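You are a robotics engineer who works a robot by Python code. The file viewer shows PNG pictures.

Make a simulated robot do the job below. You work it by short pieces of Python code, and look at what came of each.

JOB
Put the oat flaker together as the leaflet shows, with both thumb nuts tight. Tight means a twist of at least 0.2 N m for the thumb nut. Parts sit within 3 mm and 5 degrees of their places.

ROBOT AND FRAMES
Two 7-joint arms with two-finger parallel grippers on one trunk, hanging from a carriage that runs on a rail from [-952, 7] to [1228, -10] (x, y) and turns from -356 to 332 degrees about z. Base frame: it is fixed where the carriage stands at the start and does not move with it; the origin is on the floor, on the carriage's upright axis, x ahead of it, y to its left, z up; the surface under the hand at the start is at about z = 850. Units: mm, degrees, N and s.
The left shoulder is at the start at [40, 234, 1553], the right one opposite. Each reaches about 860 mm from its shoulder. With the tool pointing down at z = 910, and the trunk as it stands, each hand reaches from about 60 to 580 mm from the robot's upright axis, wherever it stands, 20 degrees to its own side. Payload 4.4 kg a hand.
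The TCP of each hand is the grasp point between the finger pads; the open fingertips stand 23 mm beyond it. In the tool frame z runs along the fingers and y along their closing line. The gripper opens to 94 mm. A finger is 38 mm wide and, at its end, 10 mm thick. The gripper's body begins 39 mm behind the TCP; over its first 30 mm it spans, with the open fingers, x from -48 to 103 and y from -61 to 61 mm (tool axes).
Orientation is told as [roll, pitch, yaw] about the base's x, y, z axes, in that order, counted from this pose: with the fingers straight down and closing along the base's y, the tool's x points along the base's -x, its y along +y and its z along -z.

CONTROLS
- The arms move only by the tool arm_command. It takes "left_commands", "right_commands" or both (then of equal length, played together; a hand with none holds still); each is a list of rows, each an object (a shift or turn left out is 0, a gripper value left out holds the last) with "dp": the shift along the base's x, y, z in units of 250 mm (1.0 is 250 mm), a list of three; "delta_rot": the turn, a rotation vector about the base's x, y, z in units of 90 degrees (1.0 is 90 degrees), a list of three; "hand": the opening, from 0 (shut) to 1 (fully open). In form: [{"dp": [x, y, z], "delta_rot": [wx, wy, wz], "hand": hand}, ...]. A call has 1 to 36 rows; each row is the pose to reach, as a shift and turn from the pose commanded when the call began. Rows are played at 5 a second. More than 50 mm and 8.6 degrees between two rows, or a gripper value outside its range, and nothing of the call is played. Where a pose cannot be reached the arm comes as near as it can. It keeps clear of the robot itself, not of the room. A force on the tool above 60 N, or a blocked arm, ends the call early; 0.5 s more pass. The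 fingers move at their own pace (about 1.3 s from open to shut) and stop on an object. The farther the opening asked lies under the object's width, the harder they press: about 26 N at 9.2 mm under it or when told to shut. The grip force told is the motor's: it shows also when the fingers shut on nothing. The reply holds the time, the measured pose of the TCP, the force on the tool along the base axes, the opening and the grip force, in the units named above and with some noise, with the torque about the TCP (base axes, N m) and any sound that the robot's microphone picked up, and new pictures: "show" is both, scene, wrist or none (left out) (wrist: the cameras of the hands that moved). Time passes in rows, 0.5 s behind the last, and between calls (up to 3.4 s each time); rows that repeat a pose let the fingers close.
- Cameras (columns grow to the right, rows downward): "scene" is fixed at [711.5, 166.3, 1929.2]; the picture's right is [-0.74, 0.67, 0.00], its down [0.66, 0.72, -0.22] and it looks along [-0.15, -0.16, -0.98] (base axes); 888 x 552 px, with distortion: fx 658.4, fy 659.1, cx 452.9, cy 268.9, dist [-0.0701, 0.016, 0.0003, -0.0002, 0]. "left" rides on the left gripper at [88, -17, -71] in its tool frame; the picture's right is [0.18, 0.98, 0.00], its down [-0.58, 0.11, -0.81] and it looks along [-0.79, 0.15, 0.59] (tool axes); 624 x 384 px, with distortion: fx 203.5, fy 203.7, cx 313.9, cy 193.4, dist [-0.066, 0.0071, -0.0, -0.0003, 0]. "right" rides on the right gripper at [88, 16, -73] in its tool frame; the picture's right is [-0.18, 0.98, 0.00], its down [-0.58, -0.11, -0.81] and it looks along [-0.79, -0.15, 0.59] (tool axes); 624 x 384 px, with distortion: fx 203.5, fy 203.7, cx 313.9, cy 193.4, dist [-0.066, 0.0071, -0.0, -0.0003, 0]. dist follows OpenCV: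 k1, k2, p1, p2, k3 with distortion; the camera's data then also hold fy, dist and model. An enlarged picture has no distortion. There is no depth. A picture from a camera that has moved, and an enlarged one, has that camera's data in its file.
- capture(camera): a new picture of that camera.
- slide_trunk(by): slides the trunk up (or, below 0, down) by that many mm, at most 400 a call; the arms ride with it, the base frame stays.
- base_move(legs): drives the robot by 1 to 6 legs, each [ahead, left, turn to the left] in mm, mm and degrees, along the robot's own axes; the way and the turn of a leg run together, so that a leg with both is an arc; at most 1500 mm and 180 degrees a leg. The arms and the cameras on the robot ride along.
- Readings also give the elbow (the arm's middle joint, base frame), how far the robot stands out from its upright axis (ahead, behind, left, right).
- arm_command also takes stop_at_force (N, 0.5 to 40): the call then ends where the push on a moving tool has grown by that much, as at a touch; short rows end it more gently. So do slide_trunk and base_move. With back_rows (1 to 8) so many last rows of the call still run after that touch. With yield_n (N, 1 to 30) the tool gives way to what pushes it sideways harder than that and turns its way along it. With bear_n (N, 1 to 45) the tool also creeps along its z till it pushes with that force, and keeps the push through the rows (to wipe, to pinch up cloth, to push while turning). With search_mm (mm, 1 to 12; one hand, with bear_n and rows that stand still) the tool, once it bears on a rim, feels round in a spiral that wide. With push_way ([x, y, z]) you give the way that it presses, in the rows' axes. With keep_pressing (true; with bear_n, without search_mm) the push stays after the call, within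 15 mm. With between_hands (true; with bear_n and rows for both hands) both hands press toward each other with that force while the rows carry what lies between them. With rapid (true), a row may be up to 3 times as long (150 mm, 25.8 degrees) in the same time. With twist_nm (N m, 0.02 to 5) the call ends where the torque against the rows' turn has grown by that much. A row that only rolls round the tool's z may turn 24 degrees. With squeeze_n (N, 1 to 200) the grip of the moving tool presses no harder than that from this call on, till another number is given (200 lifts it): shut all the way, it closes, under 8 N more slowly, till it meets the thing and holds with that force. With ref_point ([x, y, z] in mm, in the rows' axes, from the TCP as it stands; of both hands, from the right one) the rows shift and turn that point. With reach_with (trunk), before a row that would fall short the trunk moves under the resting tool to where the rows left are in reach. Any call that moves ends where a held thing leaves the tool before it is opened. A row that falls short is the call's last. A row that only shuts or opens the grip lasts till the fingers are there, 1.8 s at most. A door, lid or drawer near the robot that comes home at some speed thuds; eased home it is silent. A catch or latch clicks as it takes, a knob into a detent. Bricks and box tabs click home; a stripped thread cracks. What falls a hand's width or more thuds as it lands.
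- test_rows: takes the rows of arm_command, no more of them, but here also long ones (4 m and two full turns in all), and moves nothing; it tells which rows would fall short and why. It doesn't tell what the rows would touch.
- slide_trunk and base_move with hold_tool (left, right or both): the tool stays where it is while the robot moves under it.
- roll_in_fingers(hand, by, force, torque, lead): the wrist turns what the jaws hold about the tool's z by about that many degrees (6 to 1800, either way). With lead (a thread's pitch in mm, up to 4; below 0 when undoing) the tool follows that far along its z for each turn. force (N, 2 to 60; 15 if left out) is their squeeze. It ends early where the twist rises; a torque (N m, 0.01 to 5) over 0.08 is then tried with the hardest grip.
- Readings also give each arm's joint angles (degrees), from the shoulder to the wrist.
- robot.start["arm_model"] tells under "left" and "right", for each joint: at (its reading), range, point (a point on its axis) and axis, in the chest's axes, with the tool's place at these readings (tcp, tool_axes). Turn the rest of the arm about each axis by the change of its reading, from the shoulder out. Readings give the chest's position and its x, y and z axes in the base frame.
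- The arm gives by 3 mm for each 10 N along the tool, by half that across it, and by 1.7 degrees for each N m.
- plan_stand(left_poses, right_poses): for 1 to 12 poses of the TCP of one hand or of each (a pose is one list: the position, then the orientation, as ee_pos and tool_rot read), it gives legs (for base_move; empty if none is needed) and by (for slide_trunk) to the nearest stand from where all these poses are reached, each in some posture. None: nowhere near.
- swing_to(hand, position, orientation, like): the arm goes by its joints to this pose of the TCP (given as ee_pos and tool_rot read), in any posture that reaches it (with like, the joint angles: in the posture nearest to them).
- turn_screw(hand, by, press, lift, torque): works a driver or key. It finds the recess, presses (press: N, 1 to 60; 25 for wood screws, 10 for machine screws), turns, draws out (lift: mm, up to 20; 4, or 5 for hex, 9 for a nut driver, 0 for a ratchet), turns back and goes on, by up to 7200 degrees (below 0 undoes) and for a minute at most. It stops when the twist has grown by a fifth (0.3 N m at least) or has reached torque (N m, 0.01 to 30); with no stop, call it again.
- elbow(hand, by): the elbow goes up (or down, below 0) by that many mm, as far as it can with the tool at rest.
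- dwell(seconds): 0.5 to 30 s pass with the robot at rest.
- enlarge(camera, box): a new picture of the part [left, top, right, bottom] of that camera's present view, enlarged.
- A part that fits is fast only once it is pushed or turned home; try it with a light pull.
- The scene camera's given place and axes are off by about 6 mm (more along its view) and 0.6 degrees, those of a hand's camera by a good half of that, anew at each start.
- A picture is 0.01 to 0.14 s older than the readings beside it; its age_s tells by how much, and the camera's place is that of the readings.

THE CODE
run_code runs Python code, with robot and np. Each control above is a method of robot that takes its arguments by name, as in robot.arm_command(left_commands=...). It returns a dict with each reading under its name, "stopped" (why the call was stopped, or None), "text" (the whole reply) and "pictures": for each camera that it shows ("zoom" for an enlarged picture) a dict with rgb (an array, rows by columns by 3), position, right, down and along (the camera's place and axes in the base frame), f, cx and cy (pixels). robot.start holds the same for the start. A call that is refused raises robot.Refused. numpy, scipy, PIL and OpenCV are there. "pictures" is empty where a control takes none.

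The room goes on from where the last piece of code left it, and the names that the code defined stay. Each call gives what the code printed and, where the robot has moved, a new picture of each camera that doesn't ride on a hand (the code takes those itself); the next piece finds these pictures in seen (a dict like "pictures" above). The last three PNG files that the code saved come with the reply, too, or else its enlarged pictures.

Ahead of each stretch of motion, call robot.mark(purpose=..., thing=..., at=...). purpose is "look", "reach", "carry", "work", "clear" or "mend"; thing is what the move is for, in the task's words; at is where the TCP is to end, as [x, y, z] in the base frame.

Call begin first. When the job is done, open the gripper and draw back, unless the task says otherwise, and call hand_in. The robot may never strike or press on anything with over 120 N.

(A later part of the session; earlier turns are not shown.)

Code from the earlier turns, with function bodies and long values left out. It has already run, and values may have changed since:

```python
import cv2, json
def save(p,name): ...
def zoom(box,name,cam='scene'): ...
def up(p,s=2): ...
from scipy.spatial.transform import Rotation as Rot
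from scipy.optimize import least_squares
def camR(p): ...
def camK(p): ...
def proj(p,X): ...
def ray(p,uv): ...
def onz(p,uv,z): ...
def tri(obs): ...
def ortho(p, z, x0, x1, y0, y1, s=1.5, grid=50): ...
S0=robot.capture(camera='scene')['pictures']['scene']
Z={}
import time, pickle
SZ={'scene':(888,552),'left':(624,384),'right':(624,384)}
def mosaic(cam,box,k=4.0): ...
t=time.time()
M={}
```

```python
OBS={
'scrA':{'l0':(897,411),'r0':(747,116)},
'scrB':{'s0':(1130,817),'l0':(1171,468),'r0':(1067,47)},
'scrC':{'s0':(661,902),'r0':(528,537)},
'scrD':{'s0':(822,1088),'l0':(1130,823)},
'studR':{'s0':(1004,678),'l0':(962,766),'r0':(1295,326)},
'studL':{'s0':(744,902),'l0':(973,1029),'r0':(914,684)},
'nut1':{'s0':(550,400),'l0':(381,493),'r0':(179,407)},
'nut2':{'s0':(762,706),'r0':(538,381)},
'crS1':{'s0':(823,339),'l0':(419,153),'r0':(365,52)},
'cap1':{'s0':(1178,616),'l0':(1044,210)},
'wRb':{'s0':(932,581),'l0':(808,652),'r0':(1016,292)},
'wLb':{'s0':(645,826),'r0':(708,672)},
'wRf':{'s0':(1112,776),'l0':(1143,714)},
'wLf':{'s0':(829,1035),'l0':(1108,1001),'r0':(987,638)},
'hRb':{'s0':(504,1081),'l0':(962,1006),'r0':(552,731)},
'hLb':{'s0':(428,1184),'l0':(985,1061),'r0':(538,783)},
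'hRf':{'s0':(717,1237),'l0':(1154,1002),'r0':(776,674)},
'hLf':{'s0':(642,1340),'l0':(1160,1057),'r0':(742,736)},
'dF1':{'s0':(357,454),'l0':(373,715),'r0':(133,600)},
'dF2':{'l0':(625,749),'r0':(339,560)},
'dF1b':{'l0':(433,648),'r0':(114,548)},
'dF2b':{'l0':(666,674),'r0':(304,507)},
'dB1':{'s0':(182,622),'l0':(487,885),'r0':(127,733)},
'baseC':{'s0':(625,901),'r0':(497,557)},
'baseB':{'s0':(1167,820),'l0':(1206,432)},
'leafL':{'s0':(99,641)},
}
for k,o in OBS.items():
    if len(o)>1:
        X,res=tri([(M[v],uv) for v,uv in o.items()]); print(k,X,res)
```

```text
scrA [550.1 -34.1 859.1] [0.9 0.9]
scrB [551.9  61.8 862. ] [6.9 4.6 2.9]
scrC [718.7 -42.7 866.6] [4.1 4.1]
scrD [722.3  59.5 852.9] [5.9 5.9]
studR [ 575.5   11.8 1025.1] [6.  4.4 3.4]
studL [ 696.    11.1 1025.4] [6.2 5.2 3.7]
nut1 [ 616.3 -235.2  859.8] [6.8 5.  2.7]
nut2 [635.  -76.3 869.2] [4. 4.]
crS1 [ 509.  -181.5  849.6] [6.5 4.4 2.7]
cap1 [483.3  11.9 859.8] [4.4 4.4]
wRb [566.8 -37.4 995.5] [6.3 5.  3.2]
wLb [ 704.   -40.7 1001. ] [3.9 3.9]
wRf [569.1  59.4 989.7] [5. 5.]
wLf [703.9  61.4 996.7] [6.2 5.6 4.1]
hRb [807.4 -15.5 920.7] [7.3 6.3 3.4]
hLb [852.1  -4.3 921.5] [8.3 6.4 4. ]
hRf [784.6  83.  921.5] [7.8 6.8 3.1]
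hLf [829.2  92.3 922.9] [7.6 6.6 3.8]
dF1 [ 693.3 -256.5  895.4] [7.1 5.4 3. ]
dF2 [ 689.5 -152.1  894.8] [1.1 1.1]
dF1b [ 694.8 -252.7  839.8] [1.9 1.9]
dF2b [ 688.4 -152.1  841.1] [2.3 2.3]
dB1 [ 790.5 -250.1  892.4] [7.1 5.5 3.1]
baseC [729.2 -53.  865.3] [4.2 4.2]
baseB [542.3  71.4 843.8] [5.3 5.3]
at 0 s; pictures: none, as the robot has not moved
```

```python
R0=np.diag([-1.,1,-1])
def toolR(rpy): return Rot.from_euler('xyz',rpy,degrees=True).as_matrix()@R0
def toRPY(Rm): return Rot.from_matrix(Rm@R0.T).as_euler('xyz',degrees=True)
CAL={'scene':np.zeros(6),'left':np.zeros(6),'right':np.zeros(6)}   # in camera axes: shift mm, turn deg
DV={}
def corr(p,e,dv=None):
    Rm=camR(p)
    if dv is not None: e=e+dv
    q=dict(p); q['position']=np.array(p['position'])+Rm.T@e[:3]
    Rn=(Rm.T@Rot.from_rotvec(np.radians(e[3:])).as_matrix()).T
    u,s,vt=np.linalg.svd(Rn); Rn=u@vt
    q['right'],q['down'],q['along']=Rn
    return q
def C(v):
    p=M[v] if isinstance(v,str) else v
    return corr(p,CAL[p['cam']],DV.get(v) if isinstance(v,str) else None)
PT={}
CONS=[]
def BA(names=None,verbose=True,sig_px=1.5):
    names=[k for k,o in OBS.items() if len(o)>1] if names is None else names
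    views=sorted({v for k in names for v in OBS[k]})
    hv=[v for v in views if M[v]['cam']!='scene']
    x0=np.concatenate([CAL['scene'],CAL['left'],CAL['right']]+[DV.get(v,np.zeros(6)) for v in hv]+[tri([(C(v),uv) for v,uv in OBS[k].items()])[0] for k in names])
    n0=18+6*len(hv)
    byv={v:[(i,OBS[k][v]) for i,k in enumerate(names) if v in OBS[k]] for v in views}
    def unpack(x):
        cal={'scene':x[:6],'left':x[6:12],'right':x[12:18]}
        dv={v:x[18+6*i:24+6*i] for i,v in enumerate(hv)}
        return cal,dv,x[n0:].reshape(-1,3)
    def f(x,det=False):
        cal,dv,P=unpack(x); r=[]; d={}
        for v in views:
            q=corr(M[v],cal[M[v]['cam']],dv.get(v))
            e=proj(q,P[[i for i,_ in byv[v]]])-np.array([uv for _,uv in byv[v]])
            d[v]={names[i]:ee for (i,_),ee in zip(byv[v],e)}
            e=e.ravel()/sig_px
            r.append(np.sign(e)*np.sqrt(2*4*(np.sqrt(1+e*e/4)-1)+1e-12))
        r.append(cal['scene']/np.array([5,5,9,.5,.5,.5]))
        for h in('left','right'): r.append(cal[h]/np.array([2.5,2.5,3.5,.35,.35,.35]))
        for v in hv: r.append(dv[v]/np.array([.3,.3,.3,.07,.07,.07]))
        Pd=dict(zip(names,P))
        for c in CONS:
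            try: r.append(np.atleast_1d(c(Pd,cal)))
            except KeyError: pass
        return d if det else np.concatenate(r)
    s=least_squares(f,x0,x_scale='jac')
    cal,dv,P=unpack(s.x); CAL.update({k:v.copy() for k,v in cal.items()}); DV.update({k:v.copy() for k,v in dv.items()})
    cov=np.linalg.inv(s.jac.T@s.jac); sd=np.sqrt(np.diag(cov))
    PT.update({k:p.copy() for k,p in zip(names,P)})
    if verbose:
        d=f(s.x,True)
        for i,k in enumerate(('scene','left','right')): print(k,np.round(cal[k],2).tolist(),'+-',np.round(sd[6*i:6*i+6],2).tolist())
        for i,k in enumerate(names):
            if verbose is True or k in verbose: print(k,P[i],'sd',sd[n0+3*i:n0+3*i+3],{v:round(float(np.linalg.norm(d[v][k])),1) for v in OBS[k]})
    return s
CONS.append(lambda P,c:np.array([P['scrA'][2]-P['scrB'][2],P['scrA'][2]-P['scrC'][2],P['scrD'][2]-P['scrB'][2],P['studR'][2]-P['studL'][2],P['nut1'][2]-P['nut2'][2],P['wRb'][2]-P['wLf'][2],P['wLb'][2]-P['wRf'][2],P['hRb'][2]-P['hLf'][2]])/0.7)
CONS.append(lambda P,c:((P['studR']+P['studL'])/2-(P['scrA']+P['scrB']+P['scrC']+P['scrD'])/4)[:2]/0.5)
s=BA()
```

```text
scene [2.77, -2.23, -3.48, -0.22, 0.19, -0.41] +- [2.97, 3.25, 5.43, 0.17, 0.15, 0.21]
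left [-0.2, 2.04, -1.27, 0.09, -0.37, -0.17] +- [2.13, 1.91, 2.43, 0.16, 0.21, 0.17]
right [-0.02, -1.86, 3.01, 0.02, -0.26, -0.29] +- [2.3, 1.93, 2.48, 0.15, 0.21, 0.18]
scrA [551.2 -39.  855.9] sd [2.6 2.2 4.1] {'l0': 0.4, 'r0': 0.3}
scrB [551.7  61.8 855.9] sd [2.7 2.5 4.1] {'s0': 1.0, 'l0': 0.8, 'r0': 0.6}
scrC [719.3 -40.4 855.9] sd [3.3 2.4 4.2] {'s0': 0.1, 'r0': 0.2}
scrD [719.9  61.1 856.1] sd [3.4 2.7 4.2] {'s0': 0.5, 'l0': 0.6}
studR [ 575.3   11.2 1021.8] sd [2.6 2.2 3. ] {'s0': 1.4, 'l0': 0.7, 'r0': 0.6}
studL [ 696.    10.7 1022. ] sd [3.1 2.3 3.1] {'s0': 0.5, 'l0': 0.8, 'r0': 0.4}
nut1 [ 615.4 -236.7  858.9] sd [2.9 2.3 4.2] {'s0': 0.8, 'l0': 0.4, 'r0': 1.1}
nut2 [634.8 -74.5 858.9] sd [2.9 2.2 4.2] {'s0': 0.3, 'r0': 0.2}
crS1 [ 508.2 -183.2  847.7] sd [2.5 2.1 4.2] {'s0': 0.3, 'l0': 0.5, 'r0': 0.5}
cap1 [481.4  13.8 867.6] sd [2.5 2.3 4.5] {'s0': 0.4, 'l0': 0.3}
wRb [566.5 -38.4 992.3] sd [2.5 2.  3.2] {'s0': 0.3, 'l0': 1.9, 'r0': 1.5}
wLb [704.1 -38.9 993.2] sd [3.1 2.2 3.2] {'s0': 0.8, 'r0': 1.4}
wRf [566.9  61.  993.6] sd [2.6 2.4 3.2] {'s0': 2.6, 'l0': 2.0}
wLf [704.3  61.5 992.5] sd [3.2 2.5 3.3] {'s0': 1.5, 'l0': 2.4, 'r0': 1.9}
hRb [807.8 -16.1 917.1] sd [3.8 2.5 3.9] {'s0': 0.3, 'l0': 0.7, 'r0': 0.9}
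hLb [853.2  -4.8 917.5] sd [4.1 2.7 3.9] {'s0': 1.9, 'l0': 0.6, 'r0': 2.0}
hRf [785.6  82.8 916.5] sd [3.7 2.8 3.9] {'s0': 1.4, 'l0': 2.9, 'r0': 1.5}
hLf [830.5  92.7 917.4] sd [4.  2.9 3.9] {'s0': 0.4, 'l0': 0.1, 'r0': 1.2}
dF1 [ 692.4 -257.7  894.9] sd [3.2 2.4 4. ] {'s0': 0.7, 'l0': 0.5, 'r0': 0.1}
dF2 [ 689.1 -157.2  895.2] sd [3.2 2.2 4. ] {'l0': 1.8, 'r0': 2.3}
dF1b [ 692.8 -257.6  842.5] sd [3.4 2.5 4.5] {'l0': 0.5, 'r0': 0.6}
dF2b [ 687.8 -157.7  841.4] sd [3.3 2.3 4.4] {'l0': 0.9, 'r0': 1.1}
dB1 [ 789.8 -251.2  891.4] sd [3.8 2.6 4.1] {'s0': 0.6, 'l0': 0.7, 'r0': 0.5}
baseC [730.  -50.8 854.5] sd [3.4 2.4 4.3] {'s0': 0.4, 'r0': 0.4}
baseB [540.1  72.9 848.6] sd [2.7 2.6 4.5] {'s0': 0.3, 'l0': 0.3}
at 0 s; pictures: none, as the robot has not moved
```

```python
M['s0w']=mosaic('scene',[0,0,480,360],2)
save(M['s0w'],'a.png')
M['r0w']=mosaic('right',[180,0,480,250],3); save(M['r0w'],'b.png')
M['l0w']=mosaic('left',[0,100,260,320],3); save(M['l0w'],'c.png')
```

```text
at 0 s; pictures: a.png, b.png, c.png
```

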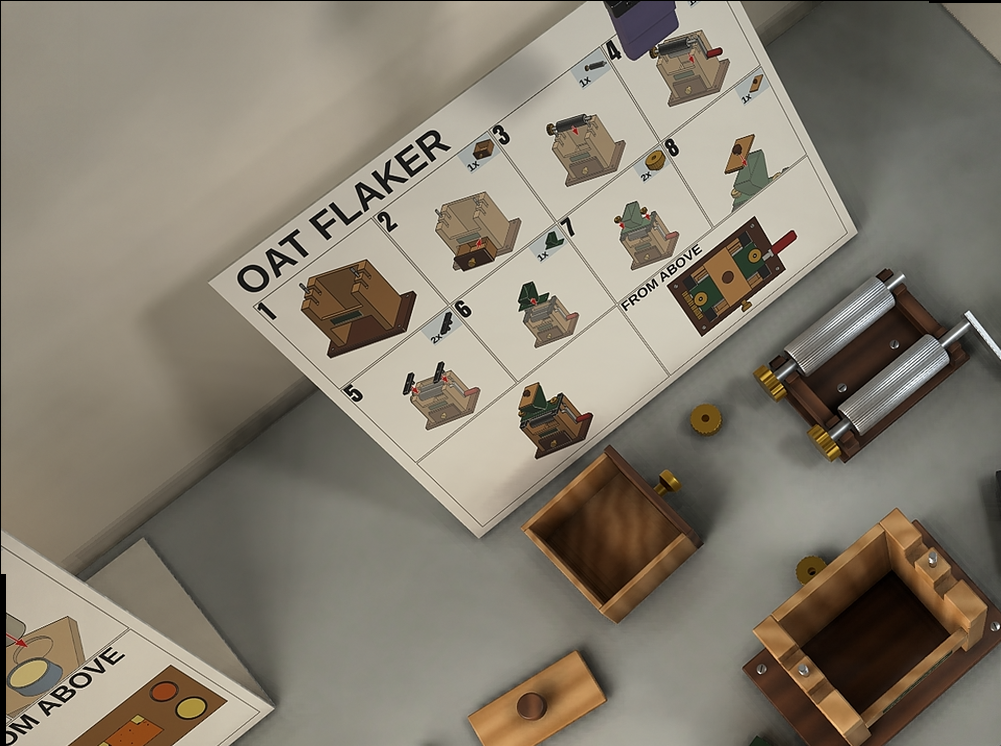

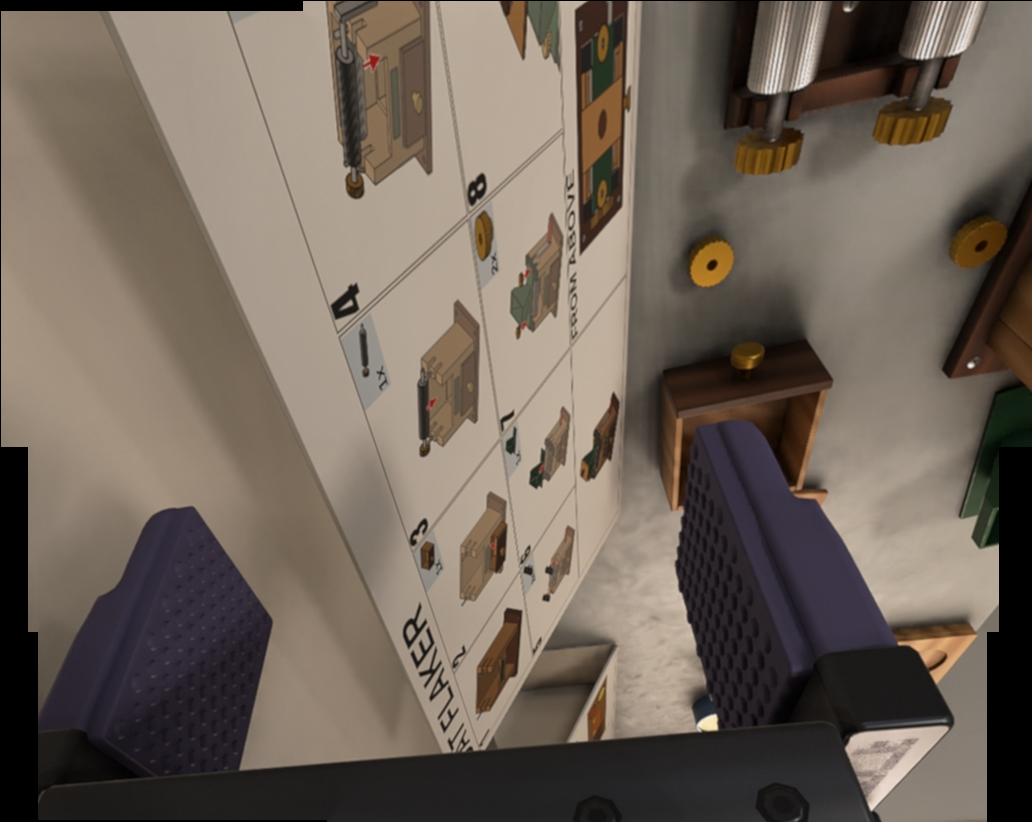

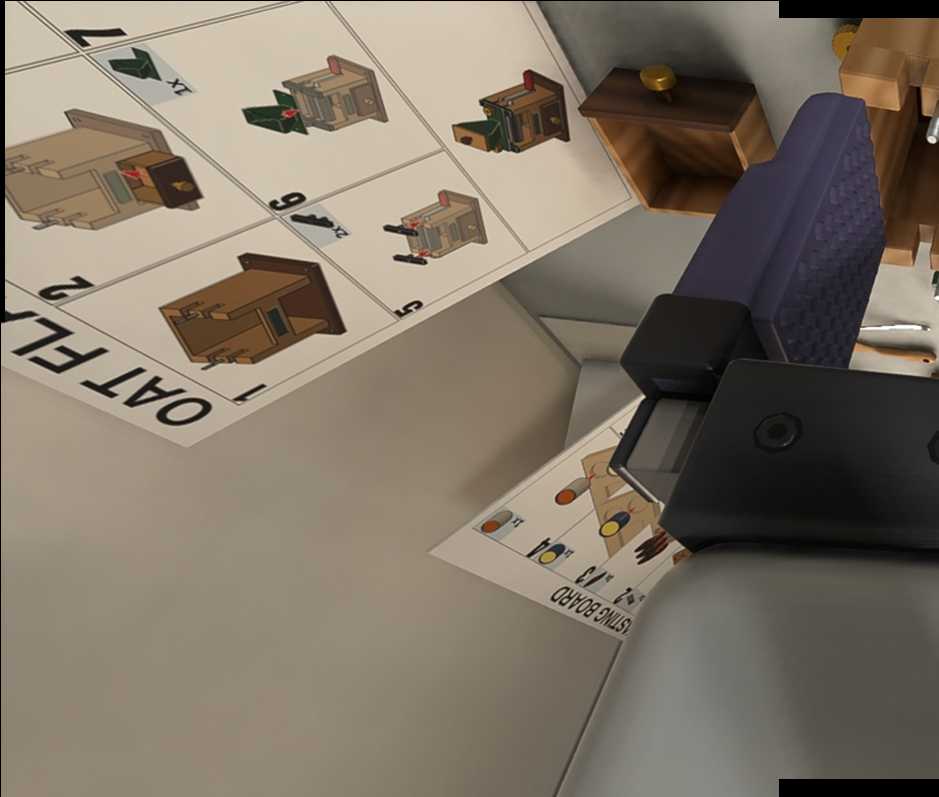

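```python
print('top corner',tri([(C('s0w'),(208,277)),(C('l0w'),(190,446))]))
print('bottom corner',tri([(C('s0w'),(479,538)),(C('l0w'),(641,202))]), onz(C('s0w'),(857,233),843))
print('back edge',onz(C('s0w'),(200,490),843),onz(C('s0w'),(305,400),843),onz(C('s0w'),(800,18),843),onz(C('l0w'),(500,287),843))
print('band',onz(C('s0w'),(190,475),843),onz(C('s0w'),(295,385),843),onz(C('l0w'),(490,290),843))
print('front edge',onz(C('s0'),(700,1452),843),onz(C('s0'),(1380,843),843),onz(C('l0'),(1240,960),843),onz(C('l0'),(1330,580),843))
print('top corner r',tri([(C('s0w'),(208,277)),(C('r0w'),(445,750))]))
M['s0g']=mosaic('scene',[490,100,650,280],5); save(M['s0g'],'a.png')
M['l0f']=mosaic('left',[140,100,470,300],3.5); save(M['l0f'],'b.png')
```

```text
top corner (array([ 823.2, -438.8, 1109.4]), array([2.4, 2.4]))
bottom corner (array([ 824.4, -286.2,  849.4]), array([0.6, 0.6])) [ 401.3 -286.   843. ]
back edge [ 977.  -480.9  843. ] [ 862.4 -487.1  843. ] [ 298.  -485.3  843. ] [ 990.2 -493.2  843. ]
band [ 975.7 -497.6  843. ] [ 860.7 -504.1  843. ] [ 997.8 -507.   843. ]
front edge [850.  135.8 843. ] [479.5 139.  843. ] [820.7 136.  843. ] [587.9 133.3 843. ]
top corner r (array([ 824.2, -453.5, 1082.1]), array([6.4, 6.4]))
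at 0 s; pictures: a.png, b.png
```

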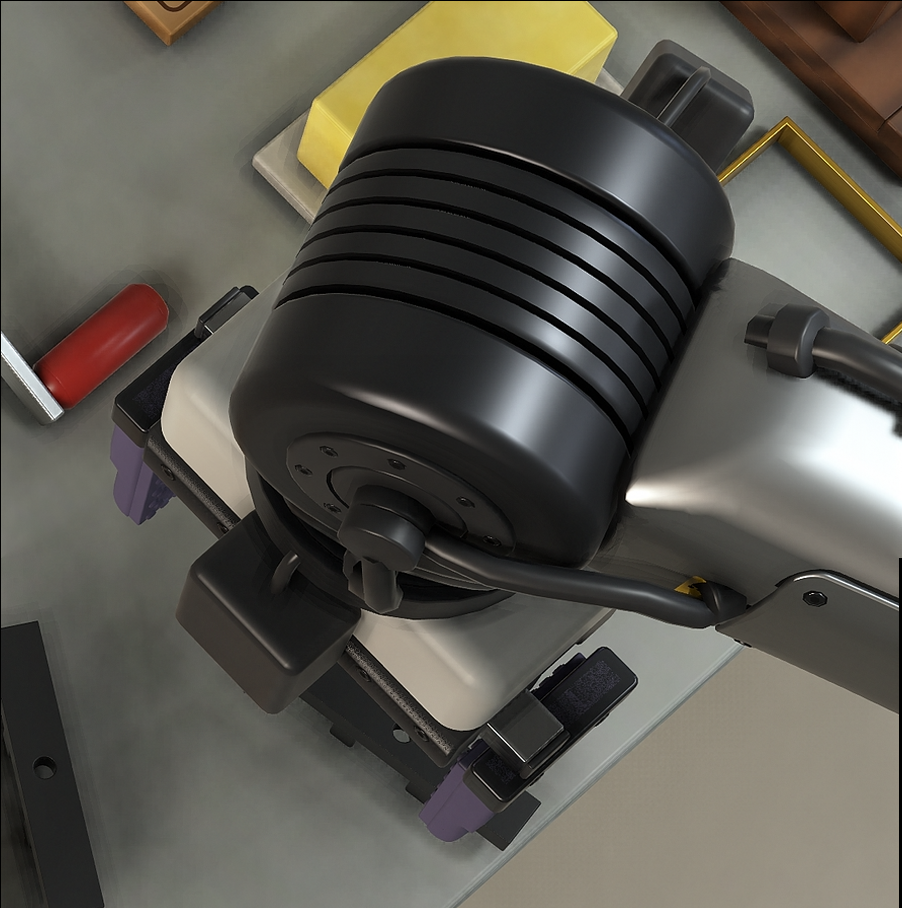

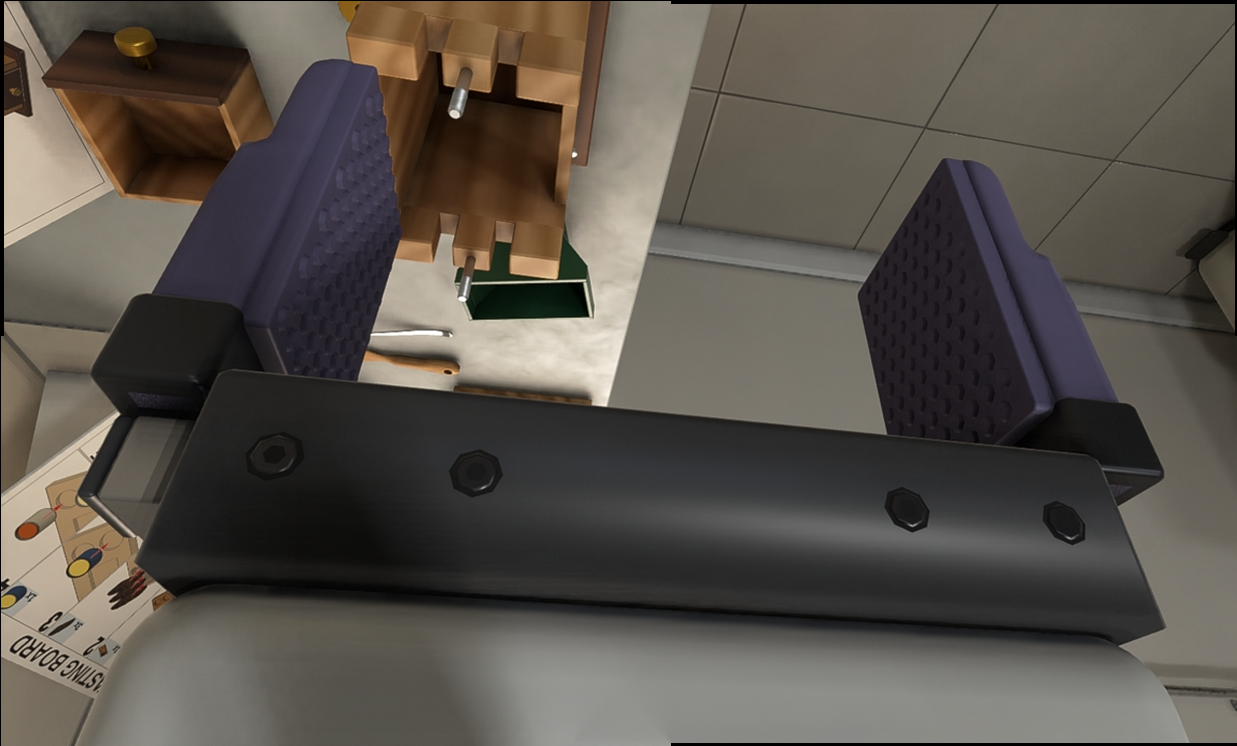

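```python
import inspect
print([m for m in dir(robot) if not m.startswith('_')])
r=robot.test_rows(right_commands=[{'dp':[-0.1,0.6,-0.8]}])
print(r)
r=robot.plan_stand(left_poses=[[668,-205,872,0,-28,0],[636,190,885,0,-28,-90],[636,90,885,0,-28,-90],[478,-220,890,0,0,0],[808,38,925,0,0,-77],[880,-135,885,0,0,0],[636,11,1120,0,0,-90]])
print(r)
r=robot.plan_stand(right_poses=[[668,-205,872,0,-28,0],[636,190,885,0,-28,-90],[636,90,885,0,-28,-90],[478,-220,890,0,0,0],[808,38,925,0,0,-77],[880,-135,885,0,0,0],[636,11,1120,0,0,-90]])
print(r)
```

```text
['Refused', 'start']
{'stopped': None, 'text': 'every row is in reach', 'every row is in reach': '', 'pictures': {}}
{'stopped': None, 'text': 'legs: [[232.6, -1.8, 0.0], [0.0, 0.0, -30.0]]\nby: -400.0', 'legs': [[232.6, -1.8, 0.0], [0.0, 0.0, -30.0]], 'by': -400.0, 'pictures': {}}
{'stopped': None, 'text': 'legs: [[369.1, -2.9, 0.0], [0.0, 0.0, 15.0]]\nby: -200.0', 'legs': [[369.1, -2.9, 0.0], [0.0, 0.0, 15.0]], 'by': -200.0, 'pictures': {}}
at 0 s; pictures: scene
```

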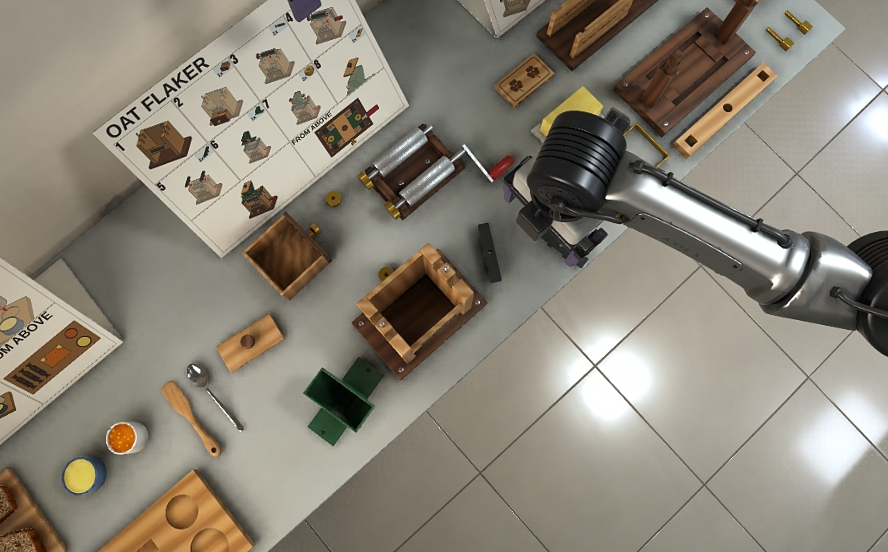

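```python
st=robot.start
POSE={}
for v in ('l0','l0w','l0f'): POSE[v]=(np.array(st['left_ee_pos']),toolR(st['left_tool_rot']))
for v in ('r0','r0w'): POSE[v]=(np.array(st['right_ee_pos']),toolR(st['right_tool_rot']))
def intool(v):
    q=C(v); t,Rm=POSE[v]; q=dict(q); q['position']=Rm.T@(q['position']-t)
    for k in('right','down','along'): q[k]=Rm.T@q[k]
    return q
def onplane(p,uv,n,d):
    n=np.array(n,float); r=ray(p,uv); o=np.array(p['position']); return o+r*(d-n@o)/(n@r)
q=intool('l0f'); print(q['position'])
for nm,uv in [('L tip in',(375,68)),('L tip out',(312,65)),('L step1',(270,138)),('L step2',(243,143)),('L base out',(152,293)),('L pad base in',(268,328)),('R tip in',(947,160)),('R tip out',(992,170)),('R step1',(1033,253)),('R step2',(1047,257)),('R base out',(1117,402)),('R pad base in',(1035,410))]:
    print(nm,onplane(q,uv,[1,0,0],19))
print('pad planes')
for nm,uv,y in [('L tip near',(377,70),-47),('L tip far',(401,232),-47),('L base near',(270,328),-47),('R tip near',(945,162),47),('R tip far',(859,297),47),('R base near',(1035,410),47)]:
    print(nm,onplane(q,uv,[0,1,0],y))
def sym(q,uvL,uvR):
    # pair of points mirrored in y
    def f(X): return np.concatenate([proj(q,[X[0],-X[1],X[2]])[0]-uvL,proj(q,X)[0]-uvR])
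    s=least_squares(f,[30,50,-30]); return s.x,np.round(s.fun,1)
print('rail cover front corners',sym(q,(222,371),(1100,457)))
print('rail cover back corners',sym(q,(136,565),(1165,628)))
print('screws outer',sym(q,(274,455),(1064,522)))
print('screws inner',sym(q,(476,472),(907,509)))
print('block front outer',sym(q,(133,296),(1133,405)))
print('block rear outer',sym(q,(92,372),(1163,473)))
print('tips',sym(q,(377,68),(946,160)),sym(q,(401,232),(859,297)))
S=C('s0g')
t,Rm=POSE['l0']
def totool(X): return Rm.T@(X-t)
for nm,uv,z in [('fingertip -y far',(135,523),1182),('fingertip +y',(440,843),1182),('block +y end',(637,680),1240),('block +y end',(605,648),1240),('block +y front',(500,810),1240),('block -y front',(112,405),1240),('block -y end',(250,287),1240),('box',(272,712),1275),('box',(177,615),1275),('box top',(300,672),1320),('box top',(190,570),1320),('box top',(360,612),1320),('white',(470,728),1260),('white',(162,420),1260),('cam',(752,95),1290),('cam',(665,42),1290)]:
    print(nm,totool(onz(S,uv,z)))
print('cap2',onz(S,(400,737),867),onz(S,(503,850),860),onz(S,(541,802),867),onz(S,(343,746),850),onz(S,(418,803),850))
```

```text
[ 90.2 -15.  -72.7]
L tip in [ 19.  -47.2  29. ]
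L tip out [ 19.  -56.1  27.2]
L step1 [ 19.  -56.7   9.2]
L step2 [ 19.  -59.6   7.4]
L base out [ 19.  -60.5 -19.8]
L pad base in [ 19.  -47.  -22.9]
R tip in [19.  50.3 29.2]
R tip out [19.  58.7 28.4]
R step1 [19.  59.9  8.3]
R step2 [19.  62.2  7.8]
R base out [ 19.   63.3 -19.7]
R pad base in [ 19.   49.7 -22.5]
pad planes
L tip near [ 18.4 -47.   29.4]
L tip far [-18.2 -47.   29.9]
L base near [ 18.6 -47.  -22.5]
R tip near [22.  47.  24.3]
R tip far [-13.6  47.   24.2]
R base near [ 22.   47.  -24.6]
rail cover front corners (array([ 32.4,  43.2, -37.3]), array([ 0.1, -1.1, -0.1,  1.4]))
rail cover back corners (array([ 31.5,  43.7, -54.4]), array([ 0.1, -1. , -0.1,  1.3]))
screws outer (array([ 31.7,  36.9, -44.6]), array([ 0. , -0.4, -0. ,  0.4]))
screws inner (array([ 31.7,  20.2, -44.6]), array([-0.,  0.,  0., -0.]))
block front outer (array([ 25.9,  57.6, -25.4]), array([ 0.2, -1.8, -0.3,  2.2]))
block rear outer (array([ 26.1,  57.3, -34.8]), array([ 0.2, -1.9, -0.2,  2.4]))
tips (array([25.8, 43.8, 19.4]), array([ 0. , -0.1, -0. ,  0.1])) (array([-8.2, 44. , 19.9]), array([-0.3,  2.4,  0.4, -2.7]))
fingertip -y far [-20.8 -47.5  23.1]
fingertip +y [-21.1  57.6  23.1]
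block +y end [ 19.7  62.7 -34.9]
block +y end [ 19.6  52.8 -34.9]
block +y front [-23.   63.6 -34.9]
block -y front [-22.6 -60.4 -34.9]
block -y end [ 19.5 -60.2 -34.9]
box [-54.5  18.5 -69.9]
box [-54.8  -9.9 -69.9]
box top [ -57.5   21.2 -114.9]
box top [ -59.2   -8.  -114.9]
box top [ -40.5   20.2 -114.9]
white [-21.5  47.3 -54.9]
white [-23.1 -46.3 -54.9]
cam [109.6 -10.  -84.9]
cam [104.5 -30.9 -84.9]
cap2 [385.5  85.6 867. ] [384.8 136.2 860. ] [366.  133.1 867. ] [397.   73.7 850. ] [391.9 105.  850. ]
at 0 s; pictures: none, as the robot has not moved
```

```python
M['s0b']=mosaic('scene',[240,105,520,385],6)
def ortho2(p,z,x0,x1,y0,y1,s=6,grid=10,gain=1.0):
    xs=x1-np.arange(int((x1-x0)*s))/s; ys=y0+np.arange(int((y1-y0)*s))/s
    XX,YY=np.meshgrid(xs,ys)
    uv=proj(p,np.stack([XX.ravel(),YY.ravel(),np.full(XX.size,z)],1)).astype(np.float32)
    im=cv2.remap(p['rgb'],uv[:,0].reshape(XX.shape),uv[:,1].reshape(XX.shape),cv2.INTER_CUBIC)
    if gain!=1: im=(255*(im/255.)**(1/gain)).astype(np.uint8)
    if grid:
        ov=im.copy()
        gx=range(int(np.ceil(x0/grid)*grid),int(x1)+1,grid); gy=range(int(np.ceil(y0/grid)*grid),int(y1)+1,grid)
        for x in gx: u=int(round((x1-x)*s)); cv2.line(ov,(u,0),(u,im.shape[0]),(0,255,255),1)
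        for y in gy: v=int(round((y-y0)*s)); cv2.line(ov,(0,v),(im.shape[1],v),(0,255,255),1)
        im=cv2.addWeighted(im,0.75,ov,0.25,0)
        for x in gx: u=int(round((x1-x)*s)); cv2.putText(im,str(x),(u+2,12),0,0.4,(255,255,0),1)
        for y in gy: v=int(round((y-y0)*s)); cv2.putText(im,str(y),(2,v-2),0,0.4,(255,255,0),1)
    return im
S=C('s0b')
save(ortho2(S,993,555,720,-50,80,7),'a.png')
save(ortho2(S,891.4,655,805,-275,-140,7),'b.png')
save(ortho2(S,874,330,570,-250,-70,5.5),'c.png')
```

```text
at 0 s; pictures: a.png, b.png, c.png
```

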